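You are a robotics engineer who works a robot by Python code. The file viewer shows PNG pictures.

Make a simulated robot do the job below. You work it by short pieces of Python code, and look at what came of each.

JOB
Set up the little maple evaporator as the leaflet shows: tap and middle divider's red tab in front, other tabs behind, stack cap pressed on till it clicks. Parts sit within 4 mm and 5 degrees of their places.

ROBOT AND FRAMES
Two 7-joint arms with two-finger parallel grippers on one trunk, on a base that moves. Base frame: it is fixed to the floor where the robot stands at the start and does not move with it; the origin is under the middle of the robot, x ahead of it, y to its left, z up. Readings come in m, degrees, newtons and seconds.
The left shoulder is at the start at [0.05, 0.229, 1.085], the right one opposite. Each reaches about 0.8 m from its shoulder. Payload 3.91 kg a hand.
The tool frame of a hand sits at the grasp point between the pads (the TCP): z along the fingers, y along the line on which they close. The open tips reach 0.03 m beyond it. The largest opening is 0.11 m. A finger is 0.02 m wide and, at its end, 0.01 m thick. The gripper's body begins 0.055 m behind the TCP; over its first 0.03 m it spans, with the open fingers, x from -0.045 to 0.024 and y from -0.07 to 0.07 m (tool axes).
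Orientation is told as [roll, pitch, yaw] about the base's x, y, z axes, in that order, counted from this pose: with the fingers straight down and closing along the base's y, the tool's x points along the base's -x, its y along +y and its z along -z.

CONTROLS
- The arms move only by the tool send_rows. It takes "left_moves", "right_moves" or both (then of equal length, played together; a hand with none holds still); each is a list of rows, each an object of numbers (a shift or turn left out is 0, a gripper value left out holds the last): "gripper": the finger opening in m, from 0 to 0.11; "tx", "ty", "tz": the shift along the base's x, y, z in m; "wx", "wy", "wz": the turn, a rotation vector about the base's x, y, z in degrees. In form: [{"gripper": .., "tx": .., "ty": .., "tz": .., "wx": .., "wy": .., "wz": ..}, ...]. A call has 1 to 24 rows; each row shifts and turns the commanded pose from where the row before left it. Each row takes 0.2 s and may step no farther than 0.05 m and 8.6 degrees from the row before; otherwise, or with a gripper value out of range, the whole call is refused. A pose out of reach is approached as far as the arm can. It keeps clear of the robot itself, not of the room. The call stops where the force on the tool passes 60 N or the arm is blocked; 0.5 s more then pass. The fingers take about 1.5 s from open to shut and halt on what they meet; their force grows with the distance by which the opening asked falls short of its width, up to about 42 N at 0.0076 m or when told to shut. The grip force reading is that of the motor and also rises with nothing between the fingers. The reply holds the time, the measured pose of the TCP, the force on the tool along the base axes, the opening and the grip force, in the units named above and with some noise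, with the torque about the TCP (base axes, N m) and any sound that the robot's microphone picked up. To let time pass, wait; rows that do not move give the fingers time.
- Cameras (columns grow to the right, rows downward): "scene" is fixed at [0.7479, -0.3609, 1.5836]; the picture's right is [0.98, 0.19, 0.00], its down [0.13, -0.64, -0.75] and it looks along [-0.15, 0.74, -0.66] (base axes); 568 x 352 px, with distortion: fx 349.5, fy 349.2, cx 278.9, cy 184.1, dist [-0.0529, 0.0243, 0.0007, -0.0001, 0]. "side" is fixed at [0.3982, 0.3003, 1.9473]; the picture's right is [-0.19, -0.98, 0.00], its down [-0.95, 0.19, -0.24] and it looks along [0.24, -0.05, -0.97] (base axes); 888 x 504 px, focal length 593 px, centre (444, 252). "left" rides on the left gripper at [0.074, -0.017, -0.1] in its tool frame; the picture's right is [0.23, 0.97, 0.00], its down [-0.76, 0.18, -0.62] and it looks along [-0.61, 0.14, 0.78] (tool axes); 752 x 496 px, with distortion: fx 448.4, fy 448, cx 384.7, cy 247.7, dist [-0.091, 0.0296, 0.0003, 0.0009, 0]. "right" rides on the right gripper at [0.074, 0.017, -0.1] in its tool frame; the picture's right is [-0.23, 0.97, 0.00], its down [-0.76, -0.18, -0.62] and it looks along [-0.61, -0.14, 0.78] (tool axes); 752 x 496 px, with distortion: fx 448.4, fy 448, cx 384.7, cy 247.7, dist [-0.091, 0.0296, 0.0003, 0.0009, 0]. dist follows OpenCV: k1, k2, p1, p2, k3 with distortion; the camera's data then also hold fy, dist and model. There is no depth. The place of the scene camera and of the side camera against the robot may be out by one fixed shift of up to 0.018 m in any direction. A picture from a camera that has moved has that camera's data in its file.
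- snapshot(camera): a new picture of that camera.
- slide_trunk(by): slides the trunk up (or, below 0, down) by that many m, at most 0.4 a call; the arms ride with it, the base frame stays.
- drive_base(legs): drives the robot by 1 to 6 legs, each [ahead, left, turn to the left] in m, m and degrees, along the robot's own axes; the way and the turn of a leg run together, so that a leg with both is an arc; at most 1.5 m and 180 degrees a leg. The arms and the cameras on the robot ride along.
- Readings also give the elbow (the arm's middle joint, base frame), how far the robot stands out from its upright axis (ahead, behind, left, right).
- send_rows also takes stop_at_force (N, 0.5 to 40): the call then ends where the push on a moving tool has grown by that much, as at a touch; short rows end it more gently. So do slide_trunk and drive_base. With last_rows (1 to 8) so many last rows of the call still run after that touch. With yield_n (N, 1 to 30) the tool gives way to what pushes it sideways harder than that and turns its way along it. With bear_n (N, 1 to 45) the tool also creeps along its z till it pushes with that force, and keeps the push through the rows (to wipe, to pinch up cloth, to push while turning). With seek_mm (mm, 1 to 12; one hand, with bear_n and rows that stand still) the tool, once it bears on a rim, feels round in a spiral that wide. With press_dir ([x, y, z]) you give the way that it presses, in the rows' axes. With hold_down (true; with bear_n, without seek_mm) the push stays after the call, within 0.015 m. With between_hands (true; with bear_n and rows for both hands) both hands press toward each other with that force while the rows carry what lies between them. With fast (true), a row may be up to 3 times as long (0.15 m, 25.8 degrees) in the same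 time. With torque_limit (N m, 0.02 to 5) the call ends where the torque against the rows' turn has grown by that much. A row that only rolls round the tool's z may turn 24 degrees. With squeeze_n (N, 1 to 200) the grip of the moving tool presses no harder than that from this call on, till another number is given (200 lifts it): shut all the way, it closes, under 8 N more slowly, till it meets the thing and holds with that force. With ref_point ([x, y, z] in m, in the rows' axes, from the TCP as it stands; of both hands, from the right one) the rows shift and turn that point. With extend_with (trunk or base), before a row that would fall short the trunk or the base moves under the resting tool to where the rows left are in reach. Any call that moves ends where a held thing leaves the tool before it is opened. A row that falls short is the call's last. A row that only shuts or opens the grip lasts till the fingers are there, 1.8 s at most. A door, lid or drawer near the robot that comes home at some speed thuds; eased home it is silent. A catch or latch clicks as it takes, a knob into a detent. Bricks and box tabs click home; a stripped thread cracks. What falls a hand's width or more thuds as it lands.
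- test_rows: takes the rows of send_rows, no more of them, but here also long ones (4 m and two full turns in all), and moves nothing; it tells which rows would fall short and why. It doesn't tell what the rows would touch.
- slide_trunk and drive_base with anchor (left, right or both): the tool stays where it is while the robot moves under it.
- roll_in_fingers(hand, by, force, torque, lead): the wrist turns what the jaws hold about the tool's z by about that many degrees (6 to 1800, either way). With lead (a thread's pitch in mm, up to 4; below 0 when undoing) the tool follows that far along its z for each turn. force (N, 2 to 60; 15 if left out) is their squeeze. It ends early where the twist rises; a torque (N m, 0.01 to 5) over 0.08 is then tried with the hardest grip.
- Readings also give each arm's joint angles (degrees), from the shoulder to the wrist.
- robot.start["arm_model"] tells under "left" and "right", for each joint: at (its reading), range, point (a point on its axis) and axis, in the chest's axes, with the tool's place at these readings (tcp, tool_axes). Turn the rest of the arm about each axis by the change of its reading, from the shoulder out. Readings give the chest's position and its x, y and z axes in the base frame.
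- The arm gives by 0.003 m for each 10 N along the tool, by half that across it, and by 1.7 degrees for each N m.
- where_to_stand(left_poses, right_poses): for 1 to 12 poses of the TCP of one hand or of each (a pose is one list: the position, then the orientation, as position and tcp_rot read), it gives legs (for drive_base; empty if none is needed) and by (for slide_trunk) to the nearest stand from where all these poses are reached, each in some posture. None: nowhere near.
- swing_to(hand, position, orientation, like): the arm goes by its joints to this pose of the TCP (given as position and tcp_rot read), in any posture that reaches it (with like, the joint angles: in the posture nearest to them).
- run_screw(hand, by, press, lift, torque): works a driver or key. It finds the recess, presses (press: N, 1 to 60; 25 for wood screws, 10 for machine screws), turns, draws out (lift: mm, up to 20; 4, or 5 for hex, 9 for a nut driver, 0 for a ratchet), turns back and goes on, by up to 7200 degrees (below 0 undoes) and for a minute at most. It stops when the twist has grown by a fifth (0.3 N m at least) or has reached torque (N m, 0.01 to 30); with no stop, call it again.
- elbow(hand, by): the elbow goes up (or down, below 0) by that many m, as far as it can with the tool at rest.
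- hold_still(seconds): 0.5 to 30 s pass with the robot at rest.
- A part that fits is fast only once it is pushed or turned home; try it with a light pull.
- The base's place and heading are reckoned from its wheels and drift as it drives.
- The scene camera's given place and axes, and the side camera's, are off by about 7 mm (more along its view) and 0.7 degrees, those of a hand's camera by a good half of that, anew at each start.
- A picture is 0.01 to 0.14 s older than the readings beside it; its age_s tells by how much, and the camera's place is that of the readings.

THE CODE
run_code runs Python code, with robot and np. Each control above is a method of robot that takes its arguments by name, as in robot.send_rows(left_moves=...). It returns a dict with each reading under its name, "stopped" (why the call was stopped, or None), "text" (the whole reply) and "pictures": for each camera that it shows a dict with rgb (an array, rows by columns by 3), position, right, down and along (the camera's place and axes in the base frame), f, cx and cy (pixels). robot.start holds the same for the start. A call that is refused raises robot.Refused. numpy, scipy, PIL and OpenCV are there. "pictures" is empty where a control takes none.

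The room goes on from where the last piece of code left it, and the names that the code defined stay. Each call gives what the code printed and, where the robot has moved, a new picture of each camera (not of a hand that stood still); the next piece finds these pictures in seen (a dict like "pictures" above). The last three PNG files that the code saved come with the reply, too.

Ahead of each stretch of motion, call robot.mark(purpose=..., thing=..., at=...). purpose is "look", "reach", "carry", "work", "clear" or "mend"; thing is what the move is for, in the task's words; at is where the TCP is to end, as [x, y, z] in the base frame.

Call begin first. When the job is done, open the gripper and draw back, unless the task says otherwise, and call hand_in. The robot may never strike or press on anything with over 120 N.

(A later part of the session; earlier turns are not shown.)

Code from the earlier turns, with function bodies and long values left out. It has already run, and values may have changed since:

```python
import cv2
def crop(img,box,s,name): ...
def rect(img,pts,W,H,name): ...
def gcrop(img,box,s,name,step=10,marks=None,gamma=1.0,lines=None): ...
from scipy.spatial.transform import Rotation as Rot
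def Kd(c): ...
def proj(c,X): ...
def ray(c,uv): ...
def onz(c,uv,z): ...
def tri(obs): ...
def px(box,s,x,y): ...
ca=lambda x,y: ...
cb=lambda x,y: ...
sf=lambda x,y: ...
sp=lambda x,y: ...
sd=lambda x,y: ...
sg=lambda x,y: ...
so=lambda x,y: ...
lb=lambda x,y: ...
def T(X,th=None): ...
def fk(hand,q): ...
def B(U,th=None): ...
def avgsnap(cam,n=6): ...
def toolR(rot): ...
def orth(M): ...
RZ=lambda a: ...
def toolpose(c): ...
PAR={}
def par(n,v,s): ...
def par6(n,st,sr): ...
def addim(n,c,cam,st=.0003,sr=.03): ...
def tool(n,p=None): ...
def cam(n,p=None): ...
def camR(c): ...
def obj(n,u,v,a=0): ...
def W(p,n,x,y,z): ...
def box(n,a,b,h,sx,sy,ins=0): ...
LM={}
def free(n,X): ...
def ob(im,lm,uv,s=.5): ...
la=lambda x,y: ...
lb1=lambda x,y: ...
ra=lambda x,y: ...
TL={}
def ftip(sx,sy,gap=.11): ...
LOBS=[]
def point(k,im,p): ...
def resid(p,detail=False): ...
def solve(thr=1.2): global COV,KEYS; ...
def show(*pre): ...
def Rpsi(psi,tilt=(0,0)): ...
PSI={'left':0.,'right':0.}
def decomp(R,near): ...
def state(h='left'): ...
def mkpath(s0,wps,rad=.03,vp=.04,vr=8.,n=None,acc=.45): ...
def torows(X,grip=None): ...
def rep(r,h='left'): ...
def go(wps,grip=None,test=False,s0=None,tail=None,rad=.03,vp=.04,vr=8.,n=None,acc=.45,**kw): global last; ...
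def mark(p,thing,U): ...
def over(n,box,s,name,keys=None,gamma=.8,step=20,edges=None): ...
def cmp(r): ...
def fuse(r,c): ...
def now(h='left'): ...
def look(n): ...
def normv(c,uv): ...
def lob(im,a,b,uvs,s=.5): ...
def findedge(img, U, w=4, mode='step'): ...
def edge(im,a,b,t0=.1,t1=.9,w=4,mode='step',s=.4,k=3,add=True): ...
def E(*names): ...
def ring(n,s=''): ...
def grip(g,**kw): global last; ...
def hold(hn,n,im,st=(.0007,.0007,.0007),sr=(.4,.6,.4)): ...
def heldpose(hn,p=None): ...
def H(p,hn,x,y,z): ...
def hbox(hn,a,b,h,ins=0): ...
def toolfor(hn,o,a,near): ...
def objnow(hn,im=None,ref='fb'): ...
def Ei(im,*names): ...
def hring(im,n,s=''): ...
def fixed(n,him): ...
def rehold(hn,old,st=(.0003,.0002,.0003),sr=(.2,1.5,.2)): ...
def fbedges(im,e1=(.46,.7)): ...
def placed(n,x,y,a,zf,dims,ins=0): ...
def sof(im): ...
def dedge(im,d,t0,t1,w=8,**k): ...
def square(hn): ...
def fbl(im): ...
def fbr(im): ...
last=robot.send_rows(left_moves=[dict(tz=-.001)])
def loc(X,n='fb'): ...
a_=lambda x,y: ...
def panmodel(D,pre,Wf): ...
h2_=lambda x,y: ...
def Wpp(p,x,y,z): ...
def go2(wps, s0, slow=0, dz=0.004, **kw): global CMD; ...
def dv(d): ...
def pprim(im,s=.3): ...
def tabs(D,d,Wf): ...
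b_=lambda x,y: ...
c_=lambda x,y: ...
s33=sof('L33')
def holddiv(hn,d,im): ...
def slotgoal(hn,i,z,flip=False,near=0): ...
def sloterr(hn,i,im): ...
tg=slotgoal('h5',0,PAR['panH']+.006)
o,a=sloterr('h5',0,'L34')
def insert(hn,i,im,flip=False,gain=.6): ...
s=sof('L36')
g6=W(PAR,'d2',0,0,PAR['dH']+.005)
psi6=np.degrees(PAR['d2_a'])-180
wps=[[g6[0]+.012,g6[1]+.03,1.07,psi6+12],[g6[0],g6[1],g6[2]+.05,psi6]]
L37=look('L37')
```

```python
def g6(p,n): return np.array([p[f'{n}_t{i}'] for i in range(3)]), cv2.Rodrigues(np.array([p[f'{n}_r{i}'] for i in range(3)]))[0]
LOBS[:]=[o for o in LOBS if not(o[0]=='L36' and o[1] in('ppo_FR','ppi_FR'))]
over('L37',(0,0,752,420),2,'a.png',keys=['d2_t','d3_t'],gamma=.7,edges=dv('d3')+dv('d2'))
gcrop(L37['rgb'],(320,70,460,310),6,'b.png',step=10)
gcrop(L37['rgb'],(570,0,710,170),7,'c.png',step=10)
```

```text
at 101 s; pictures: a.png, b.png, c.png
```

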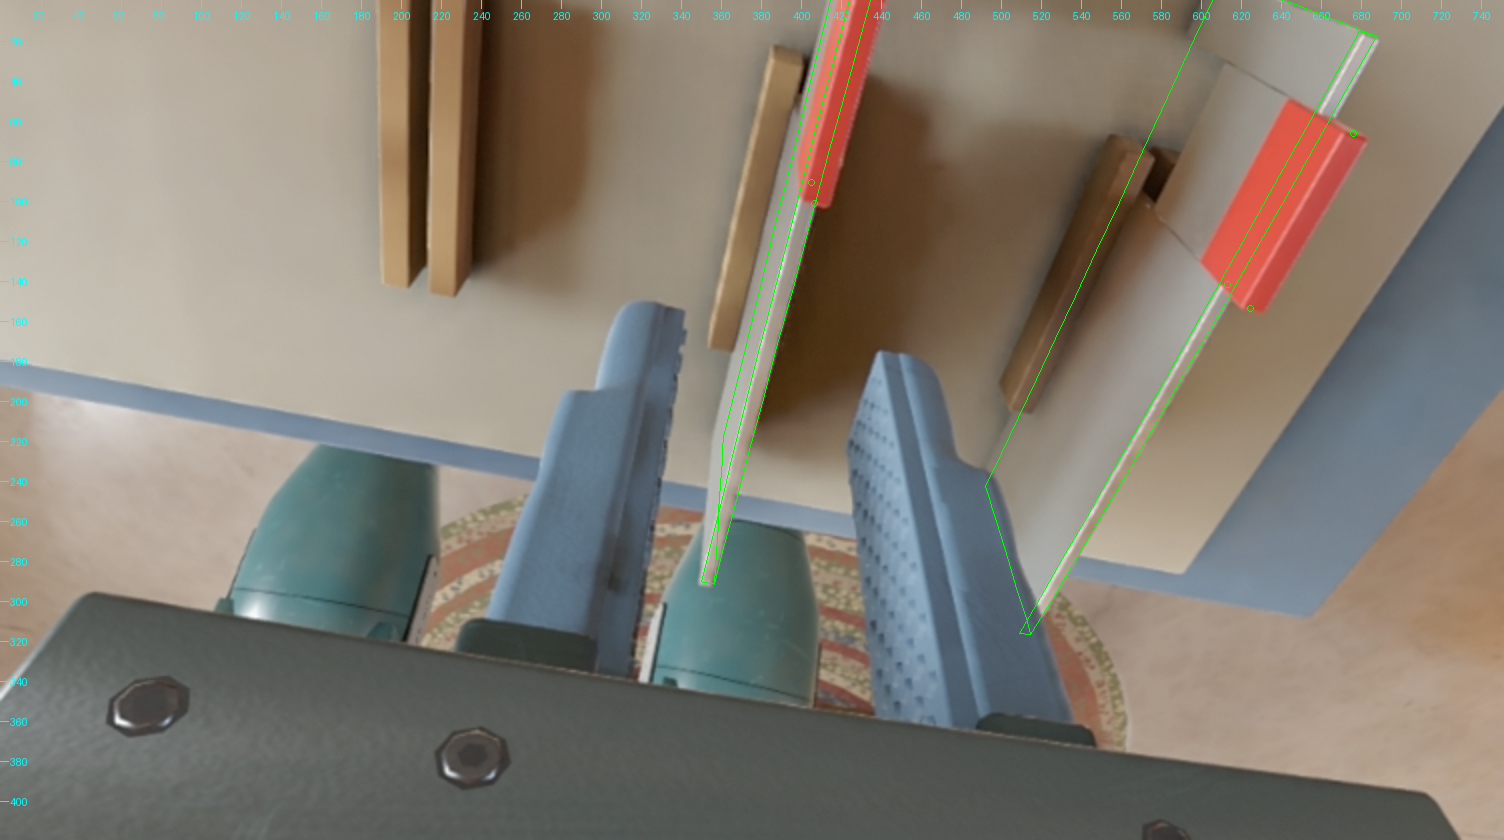

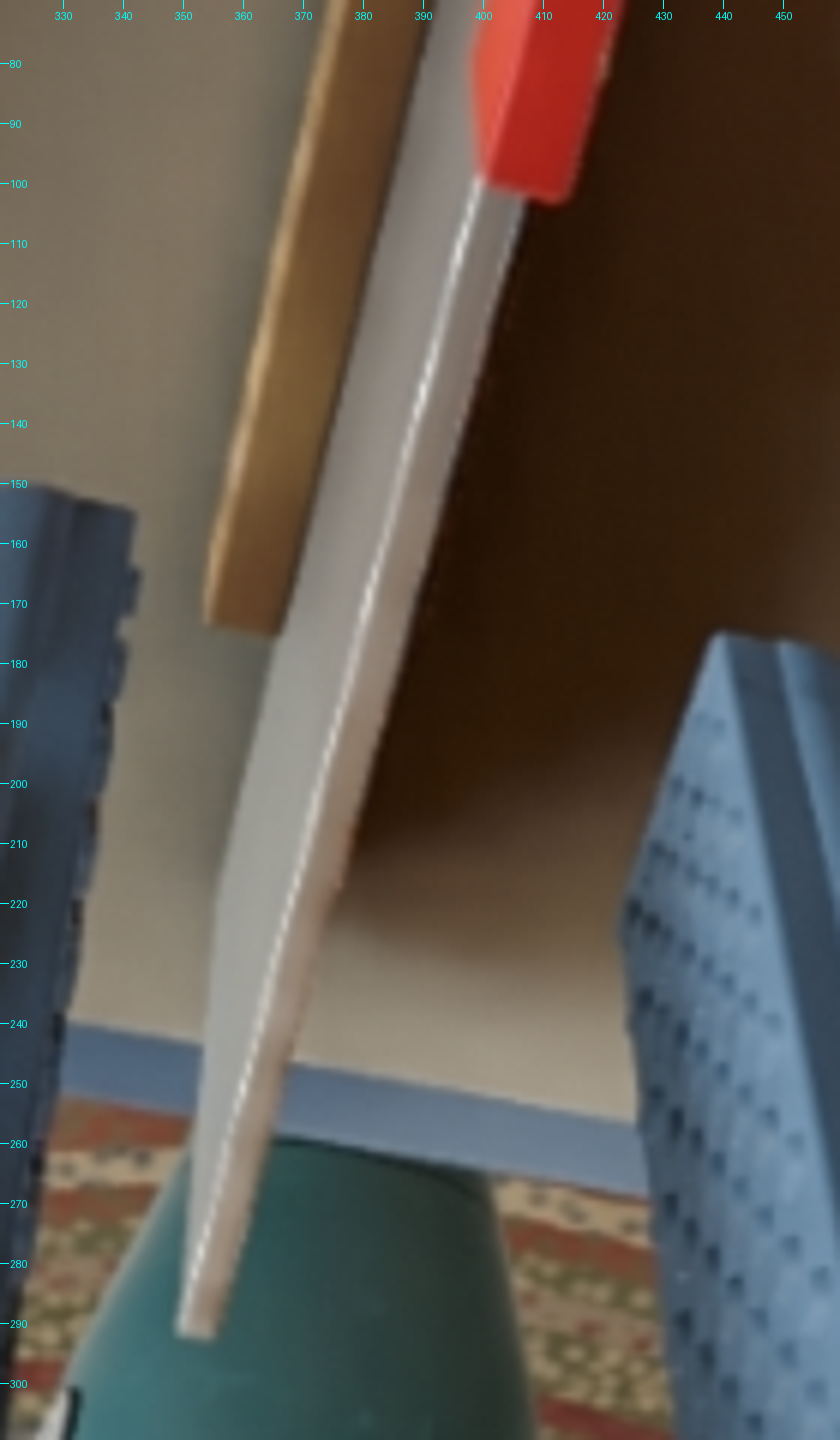

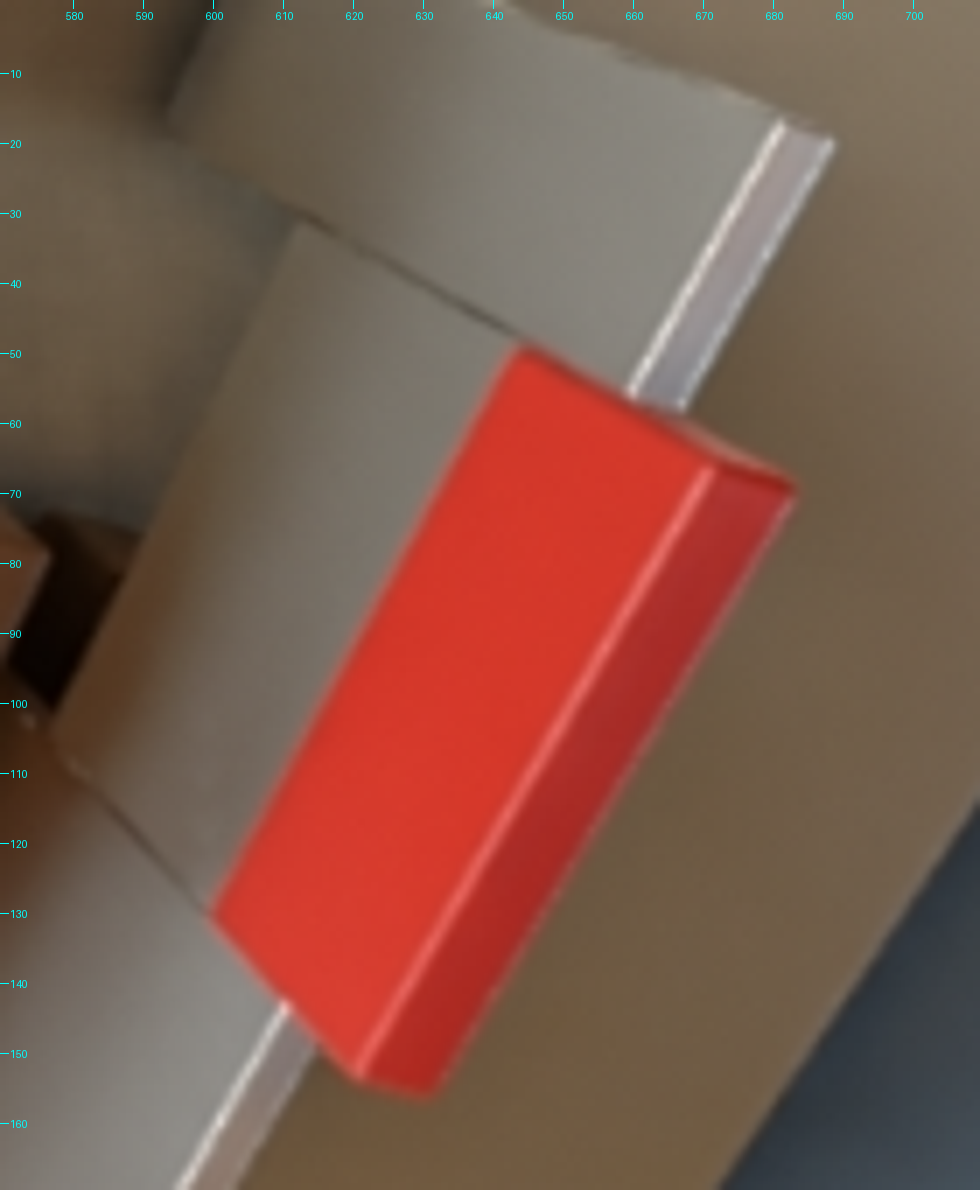

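```python
b_=lambda x,y:px((320,70),6,x,y);c_=lambda x,y:px((570,0),7,x,y)
for k,uv in dict(d2_F=b_(194,1338),d2_tn=b_(525,195),d3_B=c_(807,129),d3_tf=c_(752,477),d3_tn=c_(393,1091)).items(): ob('L37',k,uv,.5)
edge('L37','d2_FR','d2_BR',.35,.62,w=3);edge('L37','d2_FR','d2_BR',.02,.14,w=3,k=2);edge('L37','d3_FR','d3_BR',.1,.62,w=2.5)
solve();show('d2','d3','tab','dL','imL37')
gg=W(PAR,'d2',0,0,PAR['dH']+.005);psi6=np.degrees(PAR['d2_a'])-180
s=.4*sof('L37')+.6*CMD;print(sof('L37'),CMD)
go2([[*gg,psi6]],s,slow=2,vp=.018)
L38=look('L38')
over('L38',(0,0,752,420),2,'a.png',keys=['d2_t','d3_t'],gamma=.7,edges=dv('d3')+dv('d2'))
gcrop(L38['rgb'],(360,0,500,170),7,'c.png',step=10)
```

```text
L37 d2_FR d2_BR off -0.0 slope 0.0 inl 30/30
L37 d2_FR d2_BR off -0.8 slope -0.4 inl 30/30
L37 d3_FR d3_BR off 0.9 slope 1.1 inl 25/30
rms 0.6317631074474799
   S0 d1_B [-0.5 -1.3]
   L1 pre_BR [-1.5  1. ]
   L1 cap [ 1.6 -1. ]
   L28 h4s1_BR [-1.2 -0.1]
   L33 d2_tn [-1.4  0.4]
   L34 ppo_FR-ppo_FL [0.8 1.  1.2]
d2_u=644.47±0.22 d2_v=-162.92±0.17 d2_a=0.17±0.06 d3_u=644.61±0.23 d3_v=-243.19±0.20 d3_a=0.21±0.07 dL=141.94±0.23 tabX=26.17±0.15 tabX2=57.85±0.18 tabH=9.89±0.12 imL37_t0=0.10±0.29 imL37_r0=0.00±0.05 imL37_t1=-0.11±0.21 imL37_r1=0.01±0.05 imL37_t2=-0.74±0.25 imL37_r2=0.07±0.04
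[   0.6444   -0.1617    0.9839 -179.925    -0.3266    0.1432] [   0.6445   -0.163     0.9861 -179.7841    0.        0.    ]
t 102.7 pose [ 643.8 -163.5  936.1] [-179.84   -0.22    0.1 ] F [ 0.1 -0.   0.1] M [0.02 0.   0.02] gap 0.0301 0.0 q [75.1, 6.7, -93.6, 89.0, 75.3, -84.3, -93.7] elb [0.6028 0.13   1.1589] stop None
   | left joints allow a turn about the tool's z of: [80.0, -280.0]
   | stops so far: 1
cmd [ 644.5 -162.9  936.2] [-179.83    0.      0.  ]
at 103 s; pictures: scene, left, side, a.png, c.png
```

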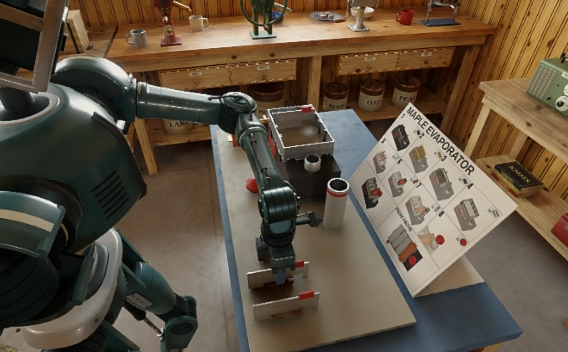

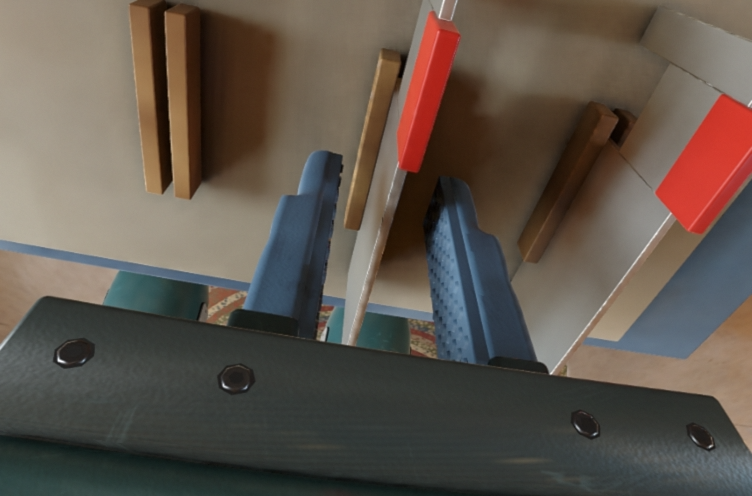

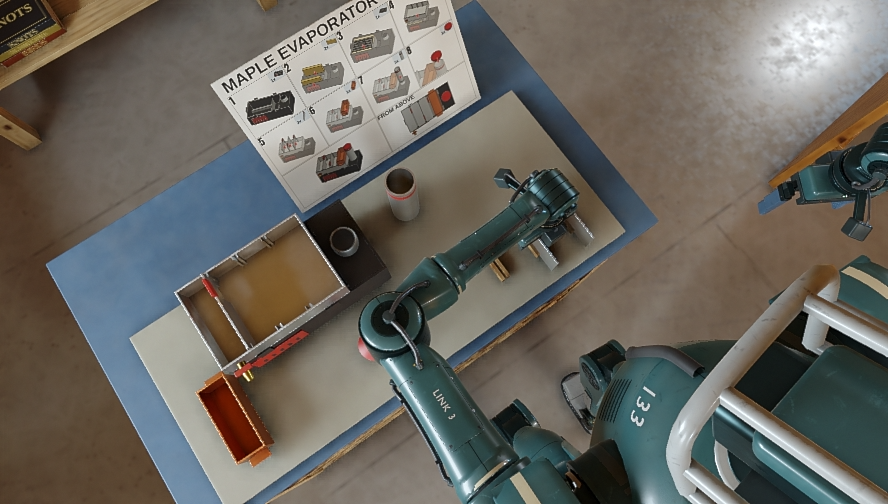

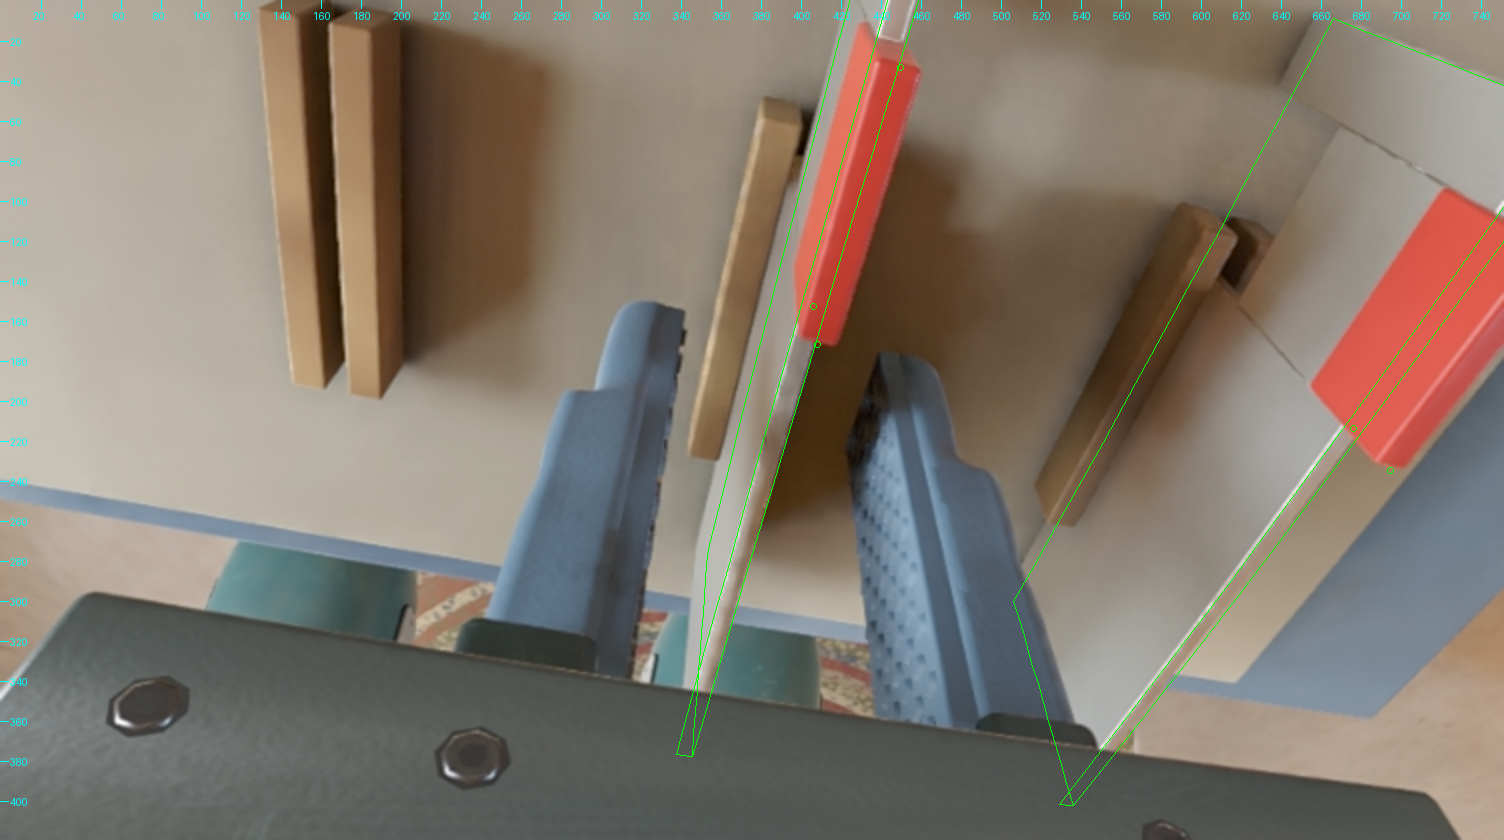

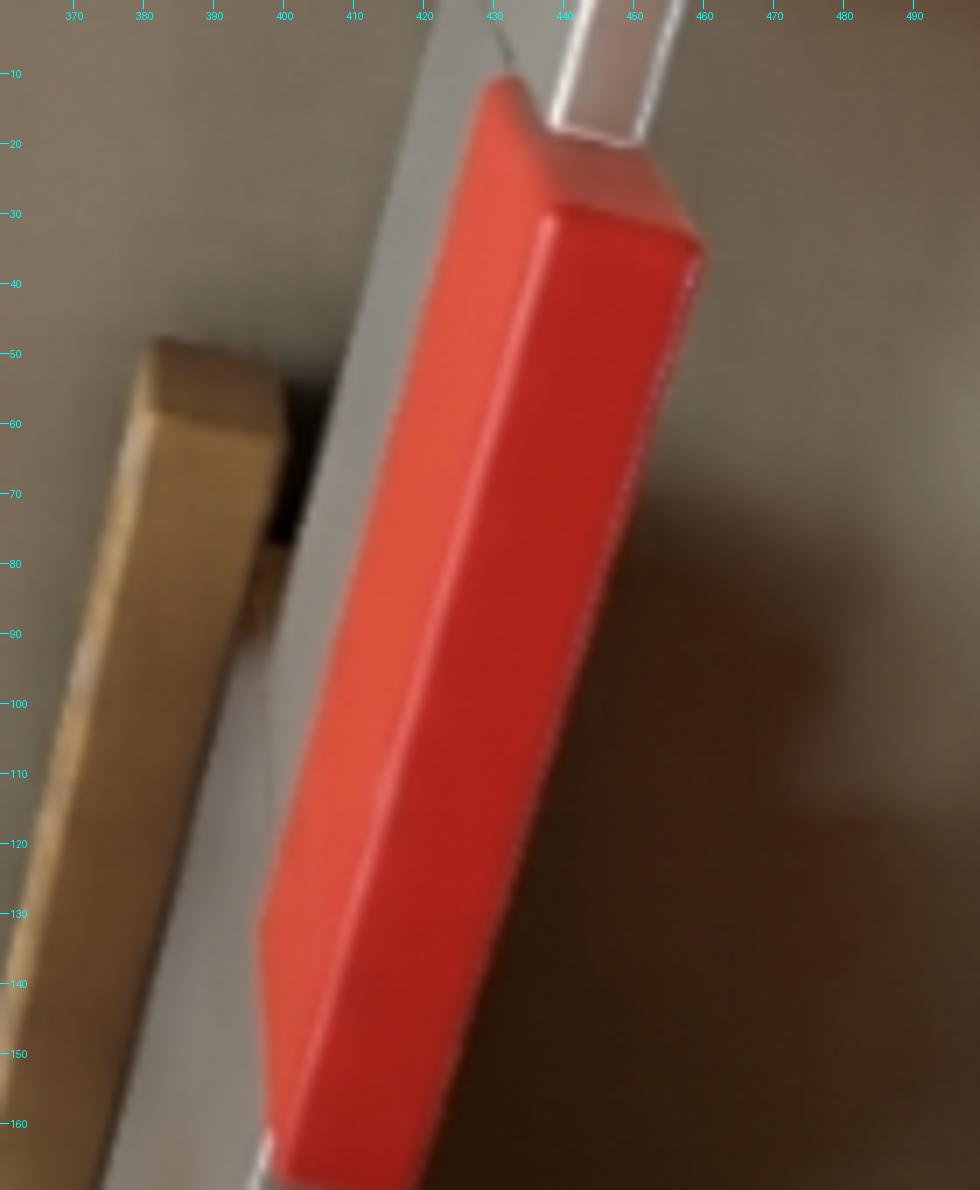

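```python
c_=lambda x,y:px((360,0),7,x,y)
ob('L38','d2_tf',c_(626,222),.6);ob('L38','d2_tn',c_(347,1188),.6);ob('L38','d3_tn',h2_(1388,465),.8)
edge('L38','d2_FR','d2_BR',.33,.65,w=3);edge('L38','d3_FR','d3_BR',.15,.62,w=3)
solve();s38=sof('L38')
grip(0)
holddiv('h6','d2','L38')
tg=slotgoal('h6',1,PAR['panH']+.006,True,0);print(tg)
if .0015<last['left_finger_gap']<.005:
    s=.5*(s38+CMD)
    mark('carry','middle divider',slotgoal('h6',1,.003,True))
    go2([np.r_[s[:2],1.05,s[3:]]],s,vp=.04,acc=.6)
    go2([[.68,-.06,1.125,-137],np.r_[tg[0]-.002,tg[1]-.005,1.13,tg[3]-2,tg[4:]],tg],CMD,slow=3,dz=.003,rad=[.08,.02],vp=.046,vr=8.5,acc=.7)
    L39=look('L39');fixed('39','L39');print(sloterr('h6',1,'L39'))
    over('L39',(0,0,752,420),2,'a.png',keys=['pps'],gamma=.7,edges=ring('ppo')+ring('ppi')+hring('L39','h6','b')+Ei('L39','h6_tn','h6_tf'))
    over('C39',(250,60,350,180),10,'b.png',keys=[],gamma=.7,edges=hring('C39','h6','b')+hring('C39','h6'))
```

```text
L38 d2_FR d2_BR off -0.5 slope -0.3 inl 29/30
L38 d3_FR d3_BR off -1.6 slope 0.0 inl 26/28
rms 0.6317674880244948
   S0 d1_B [-0.5 -1.3]
   L1 pre_BR [-1.5  1. ]
   L1 cap [ 1.6 -1. ]
   L28 h4s1_BR [-1.2 -0.1]
   L33 d2_tn [-1.3  0.4]
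   L34 ppo_FR-ppo_FL [0.8 1.  1.2]
t 103.5 pose [ 643.8 -163.3  936.1] [-179.83   -0.18    0.1 ] F [ 0.4 -0.1 -0.6] M [-0.    0.04  0.01] gap 0.0024 41.4 q [75.1, 6.7, -93.6, 89.0, 75.3, -84.4, -93.7] elb [0.6028 0.13   1.1589] stop None
   | left_mean force: [-0.05, -0.04, 0.01]
   | right_mean force: [0.47, 0.22, -0.19]
   | left joints allow a turn about the tool's z of: [80.0, -280.0]
   | stops so far: 1
held [ 0.9998 -0.8526 65.6064]
[ 0.8036  0.2804  1.0924  0.654   0.0012 -0.103 ]
t 105.1 pose [ 643.7 -162.4 1049.8] [-179.84   -0.2     0.15] F [ 0.6 -0.3 -0.5] M [ 0.03 -0.01  0.03] gap 0.0023 41.9 q [84.5, 7.2, -84.1, 93.2, 85.0, -95.3, -91.7] elb [0.6137 0.1374 1.2138] stop None
   | left joints allow a turn about the tool's z of: [80.0, -270.0]
   | stops so far: 1
cmd [ 644.  -163.2 1050. ] [-179.84   -0.11    0.05]
t 110.9 pose [ 804.3  281.7 1091.6] [ 0.69 -0.15  0.09] F [-0.2  0.4 -1.4] M [ 0.   -0.02  0.  ] gap 0.0023 41.6 q [87.5, 53.3, -78.1, 69.9, 85.3, -98.8, 19.4] elb [0.5167 0.3556 1.2374] stop None
   | left joints allow a turn about the tool's z of: [190.0, -150.0]
   | stops so far: 1
cmd [ 803.6  280.4 1092.4] [ 0.65  0.   -0.1 ]
(array([ 0.4691,  1.1295, 54.9711]), array([-179.9679,   -0.1516,    0.1921]))
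at 111 s; pictures: scene, left, side, a.png, b.png
```

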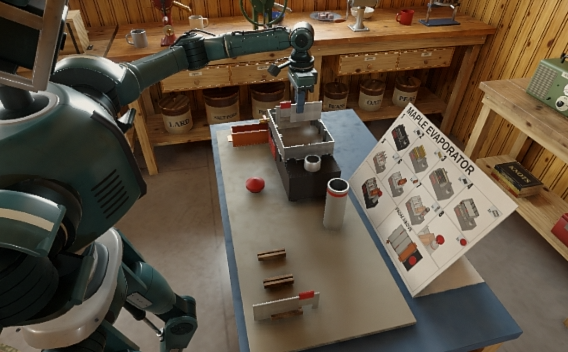

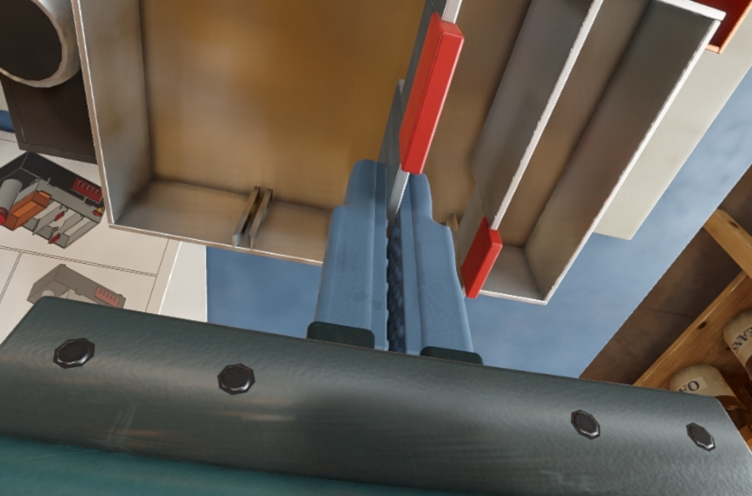

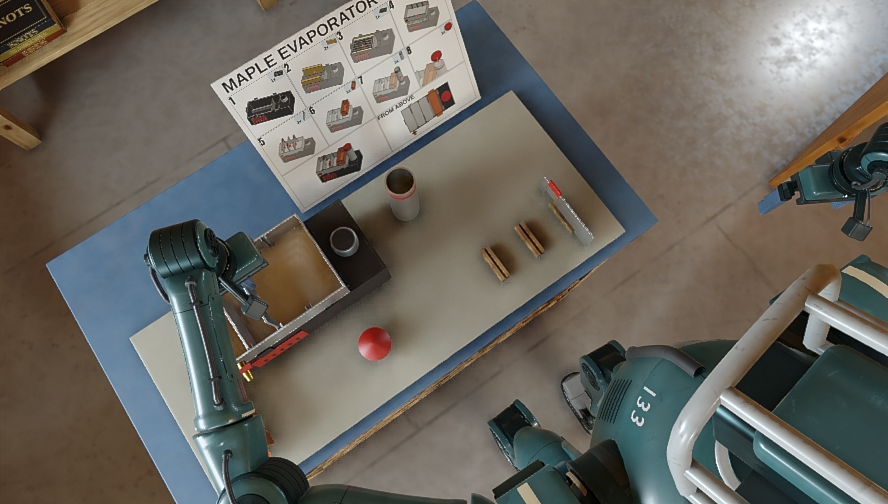

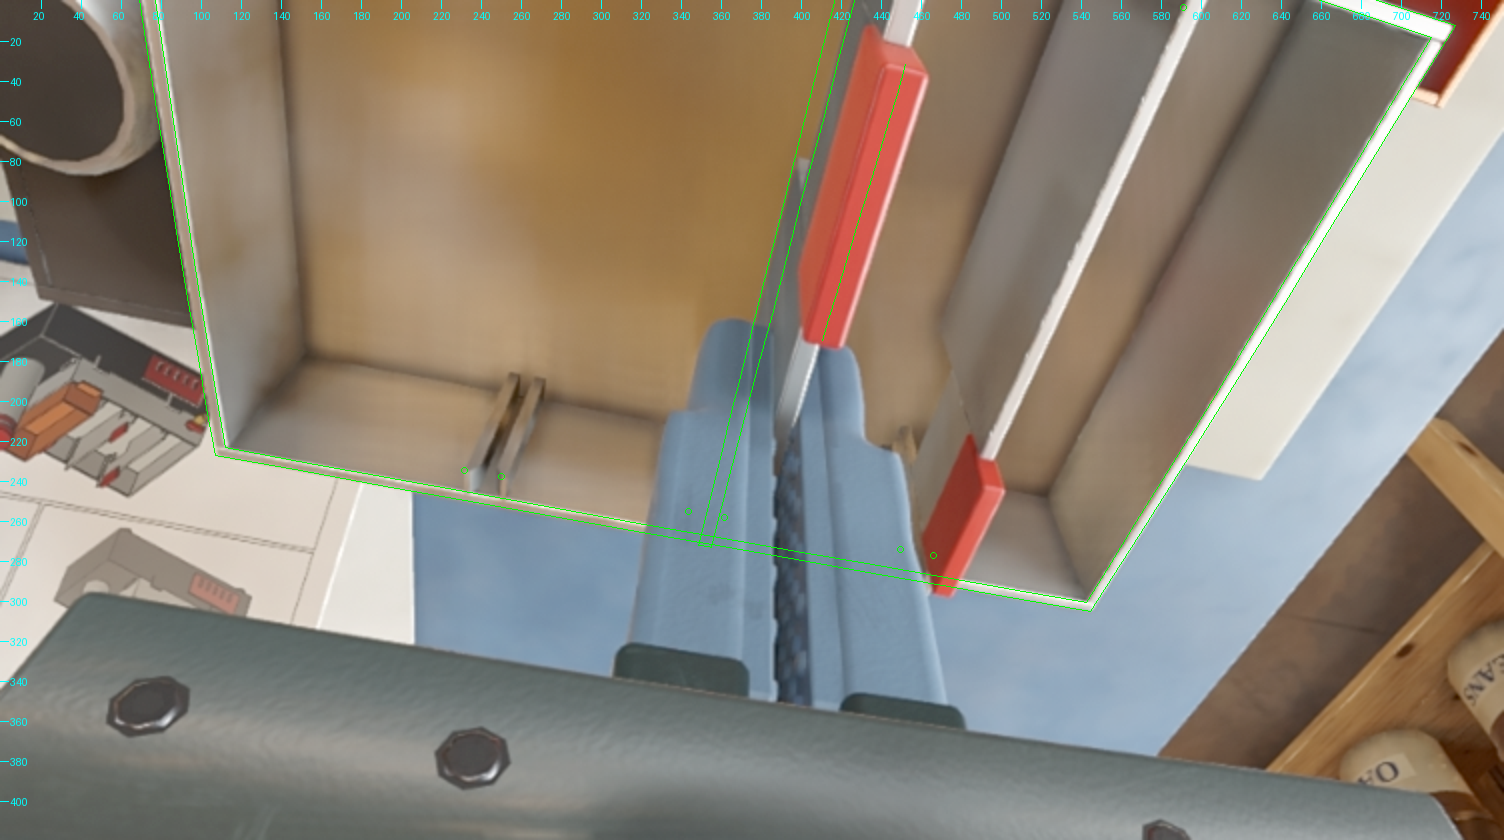

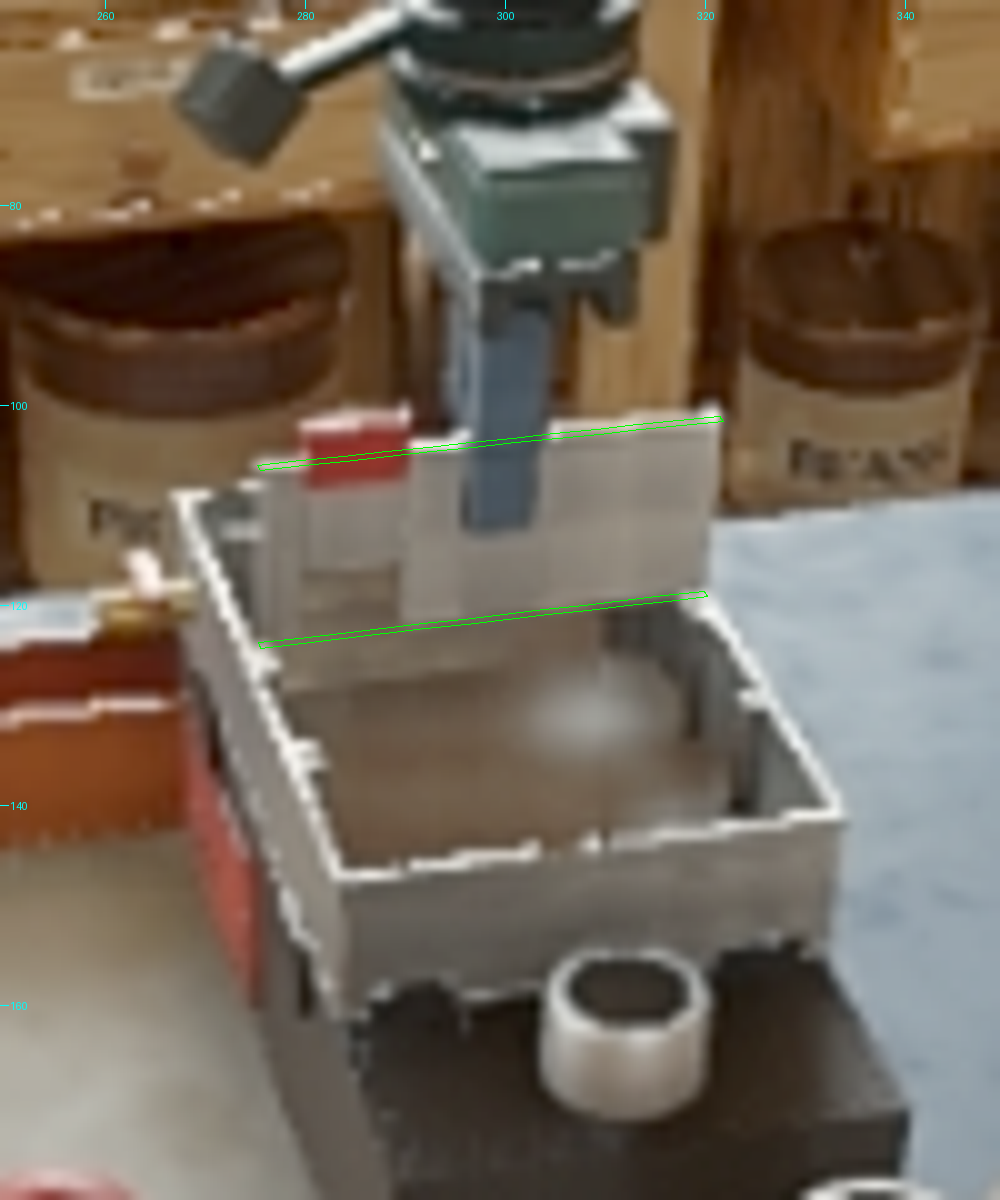

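```python
LOBS[:]=[o for o in LOBS if not(o[0]=='L34' and o[1:3]==('ppi_FR','ppi_FL'))]
edge('L39','ppo_FR','ppo_FL',.56,.78,w=2.5,s=.6);edge('L39','ppo_FR','ppo_FL',.02,.15,w=2.5,k=2,s=.6);edge('L39','pp_FR','pp_BR',.05,.5,w=2,mode='ridge');edge('L39','ppo_FL','ppo_BL',.2,.45,w=3,k=2,s=.6)
ob('L39','ppo_BR',h2_(1455,26),.7);ob('L39','ppi_BR',h2_(1430,39),.7);ob('L39','h6_tf',h2_(906,68),.8);ob('L39','h6_tn',h2_(822,346),.8);ob('L39','fb_BR',h2_(39,297),.8)
solve();o,a=sloterr('h6',1,'L39');print(o,a);show('pp','h6','imL39')
if np.abs(o[:2]).max()<1.5:
    insert('h6',1,'L39',True,gain=.45)
    L40=look('L40');fixed('40','L40');print(sloterr('h6',1,'L40'))
    over('C40',(250,60,350,180),10,'b.png',keys=[],gamma=.7,edges=hring('C40','h6'))
```

```text
L39 ppo_FR ppo_FL off 2.5 slope 0.0 inl 30/30
L39 ppo_FR ppo_FL off 0.1 slope -0.2 inl 23/30
L39 pp_FR pp_BR off 0.5 slope -1.2 inl 30/30
L39 ppo_FL ppo_BL off 0.8 slope -0.2 inl 30/30
rms 0.6228634483054056
   S0 d1_B [-0.5 -1.3]
   L1 pre_BR [-1.6  1. ]
   L1 cap [ 1.6 -1. ]
   L14 pre_FRb [-0.7  1.2]
   L33 d2_tn [-1.4  0.4]
   L39 pp_FR-pp_BR [ 1.2  0.6 -0.2]
[ 0.8873  0.9788 55.9082] [-179.8287   -0.2114    0.2744]
pp_x=0.09±0.16 pp_y=37.27±0.20 pp_a=0.28±0.07 pp_z=-0.29±0.24 h6_t0=-0.17±0.21 h6_r0=0.01±0.14 h6_t1=0.05±0.14 h6_r1=0.06±0.19 h6_t2=-0.17±0.28 h6_r2=0.00±0.09 imL39_t0=0.24±0.23 imL39_r0=-0.05±0.05 imL39_t1=-0.22±0.24 imL39_r1=0.02±0.05 imL39_t2=0.44±0.26 imL39_r2=-0.01±0.04
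corr [-0.0012 -0.0012 -0.0031 -0.1721  0.2133 -0.2726]
t 113.8 pose [ 803.4  280.8 1040.1] [ 0.7  -0.13 -0.12] F [-0.3  0.3  4. ] M [0.03 0.21 0.  ] gap 0.0023 40.9 q [81.6, 53.8, -78.4, 70.8, 83.8, -92.6, 19.7] elb [0.5148 0.36   1.2169] stop None
   | left joints allow a turn about the tool's z of: [190.0, -150.0]
   | stops so far: 1
(array([0.0726, 0.4061, 3.9612]), array([-179.8031,   -0.1434,    0.0485]))
at 114 s; pictures: scene, left, side, b.png
```

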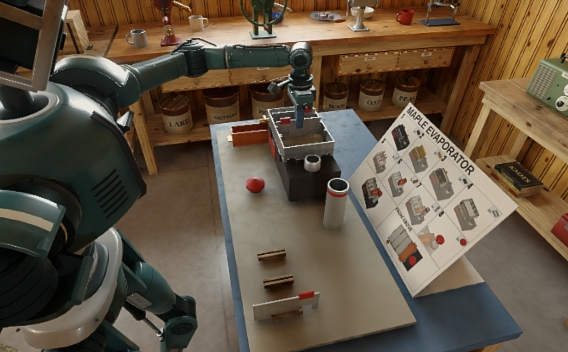

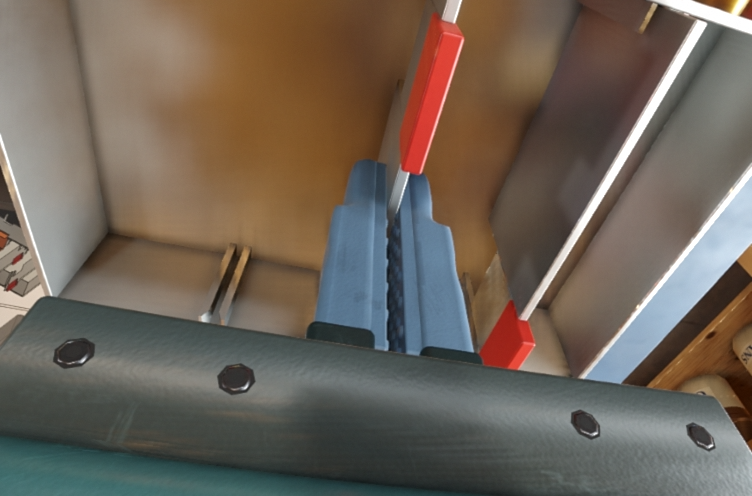

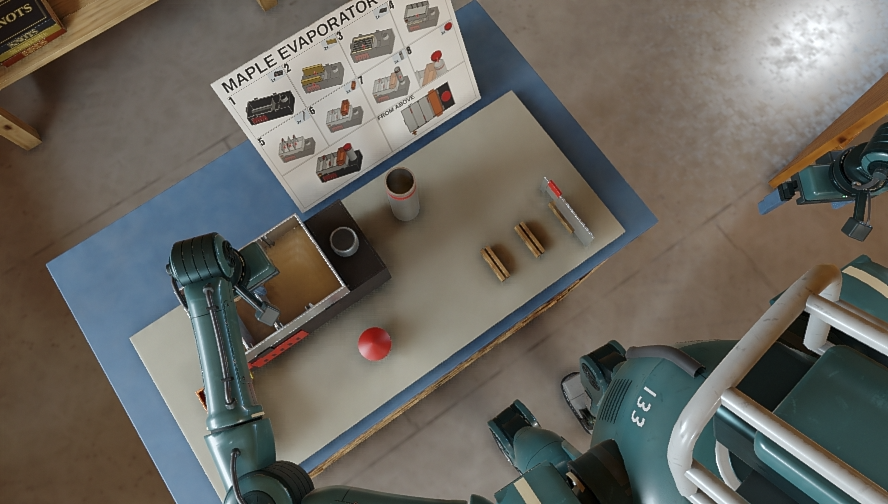

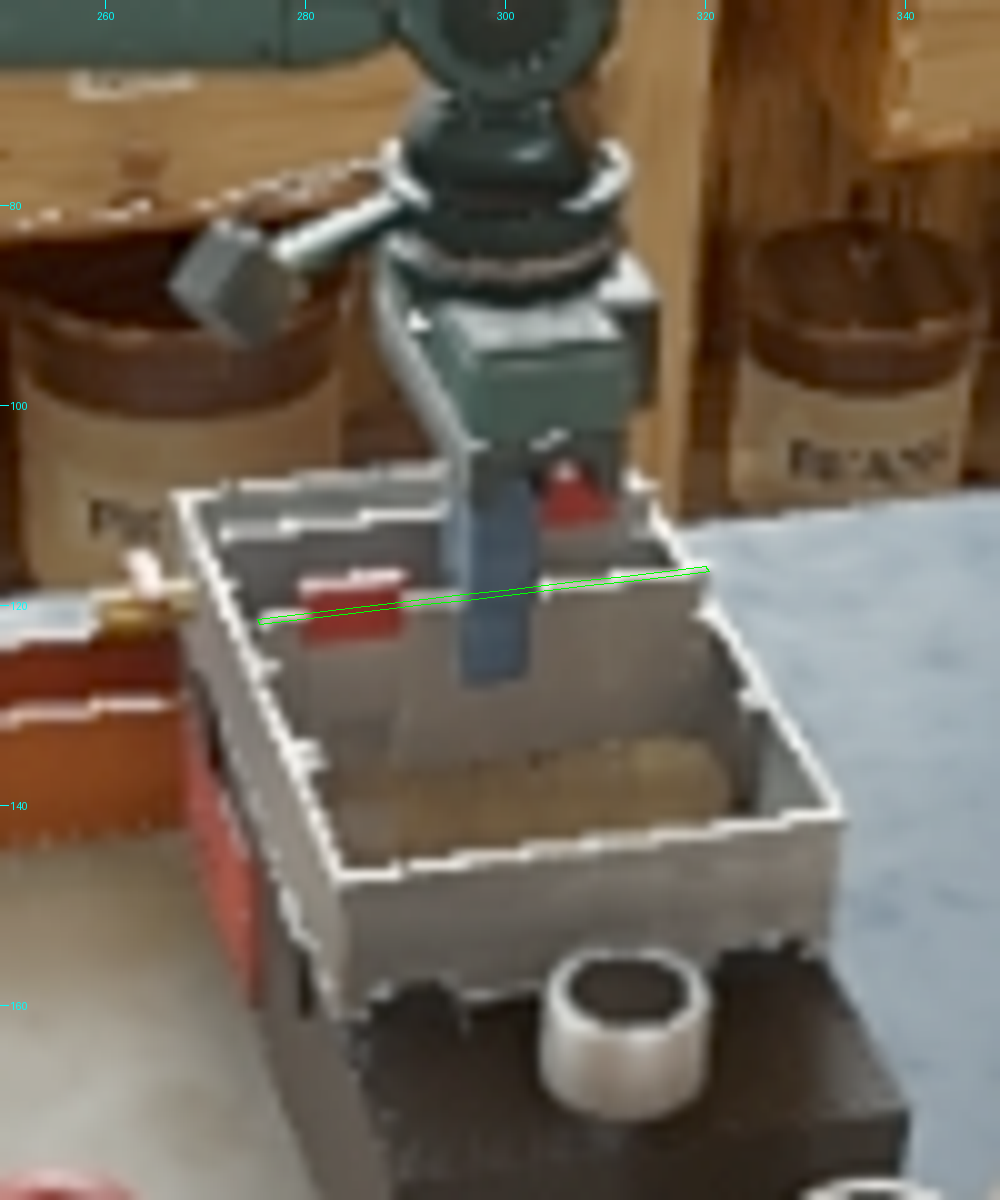

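```python
mark('clear','middle divider',state()+[0,0,.055,0,0,0]);grip(.02)
s=state();s[2]-=.001
gg=W(PAR,'d3',0,0,PAR['dH']+.005);psi7=np.degrees(PAR['d3_a'])
mark('reach','third divider',gg)
go2([np.r_[s[:2],1.115,s[3:]],[gg[0],gg[1],1.05,psi7],[*gg,psi7]],s,slow=3,dz=.005,rad=[.03,.06],grip={4:.032},vp=.044)
L41=look('L41');fixed('41','L41')
over('L41',(0,0,752,420),2,'a.png',keys=['d3_t'],gamma=.7,edges=dv('d3'))
gcrop(L41['rgb'],(290,150,440,360),6,'c.png',step=10)
```

```text
t 114.8 pose [ 803.2  280.7 1039.7] [ 0.67 -0.14 -0.09] F [ 0.7  0.3 -0.2] M [-0.06  0.02  0.01] gap 0.0203 0.0 q [81.5, 53.8, -78.4, 70.9, 83.8, -92.7, 19.7] elb [0.5131 0.3599 1.2159] stop None
   | left_mean force: [0.38, 0.24, -0.01]
   | right_mean force: [0.25, 0.0, 0.2]
   | left joints allow a turn about the tool's z of: [190.0, -150.0]
   | stops so far: 1
t 119.6 pose [ 645.1 -243.   934.5] [ 0.4   0.25 -0.15] F [-0.4 -0.2 -0.7] M [-0.01 -0.03  0.02] gap 0.0321 0.1 q [73.3, -8.7, -92.0, 71.3, 74.0, -85.5, 84.0] elb [0.5911 0.0489 1.1544] stop None
   | left joints allow a turn about the tool's z of: [250.0, -90.0]
   | stops so far: 1
cmd [ 644.7 -243.2  935.9] [0.2 0.  0. ]
at 120 s; pictures: scene, left, side, a.png, c.png
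```

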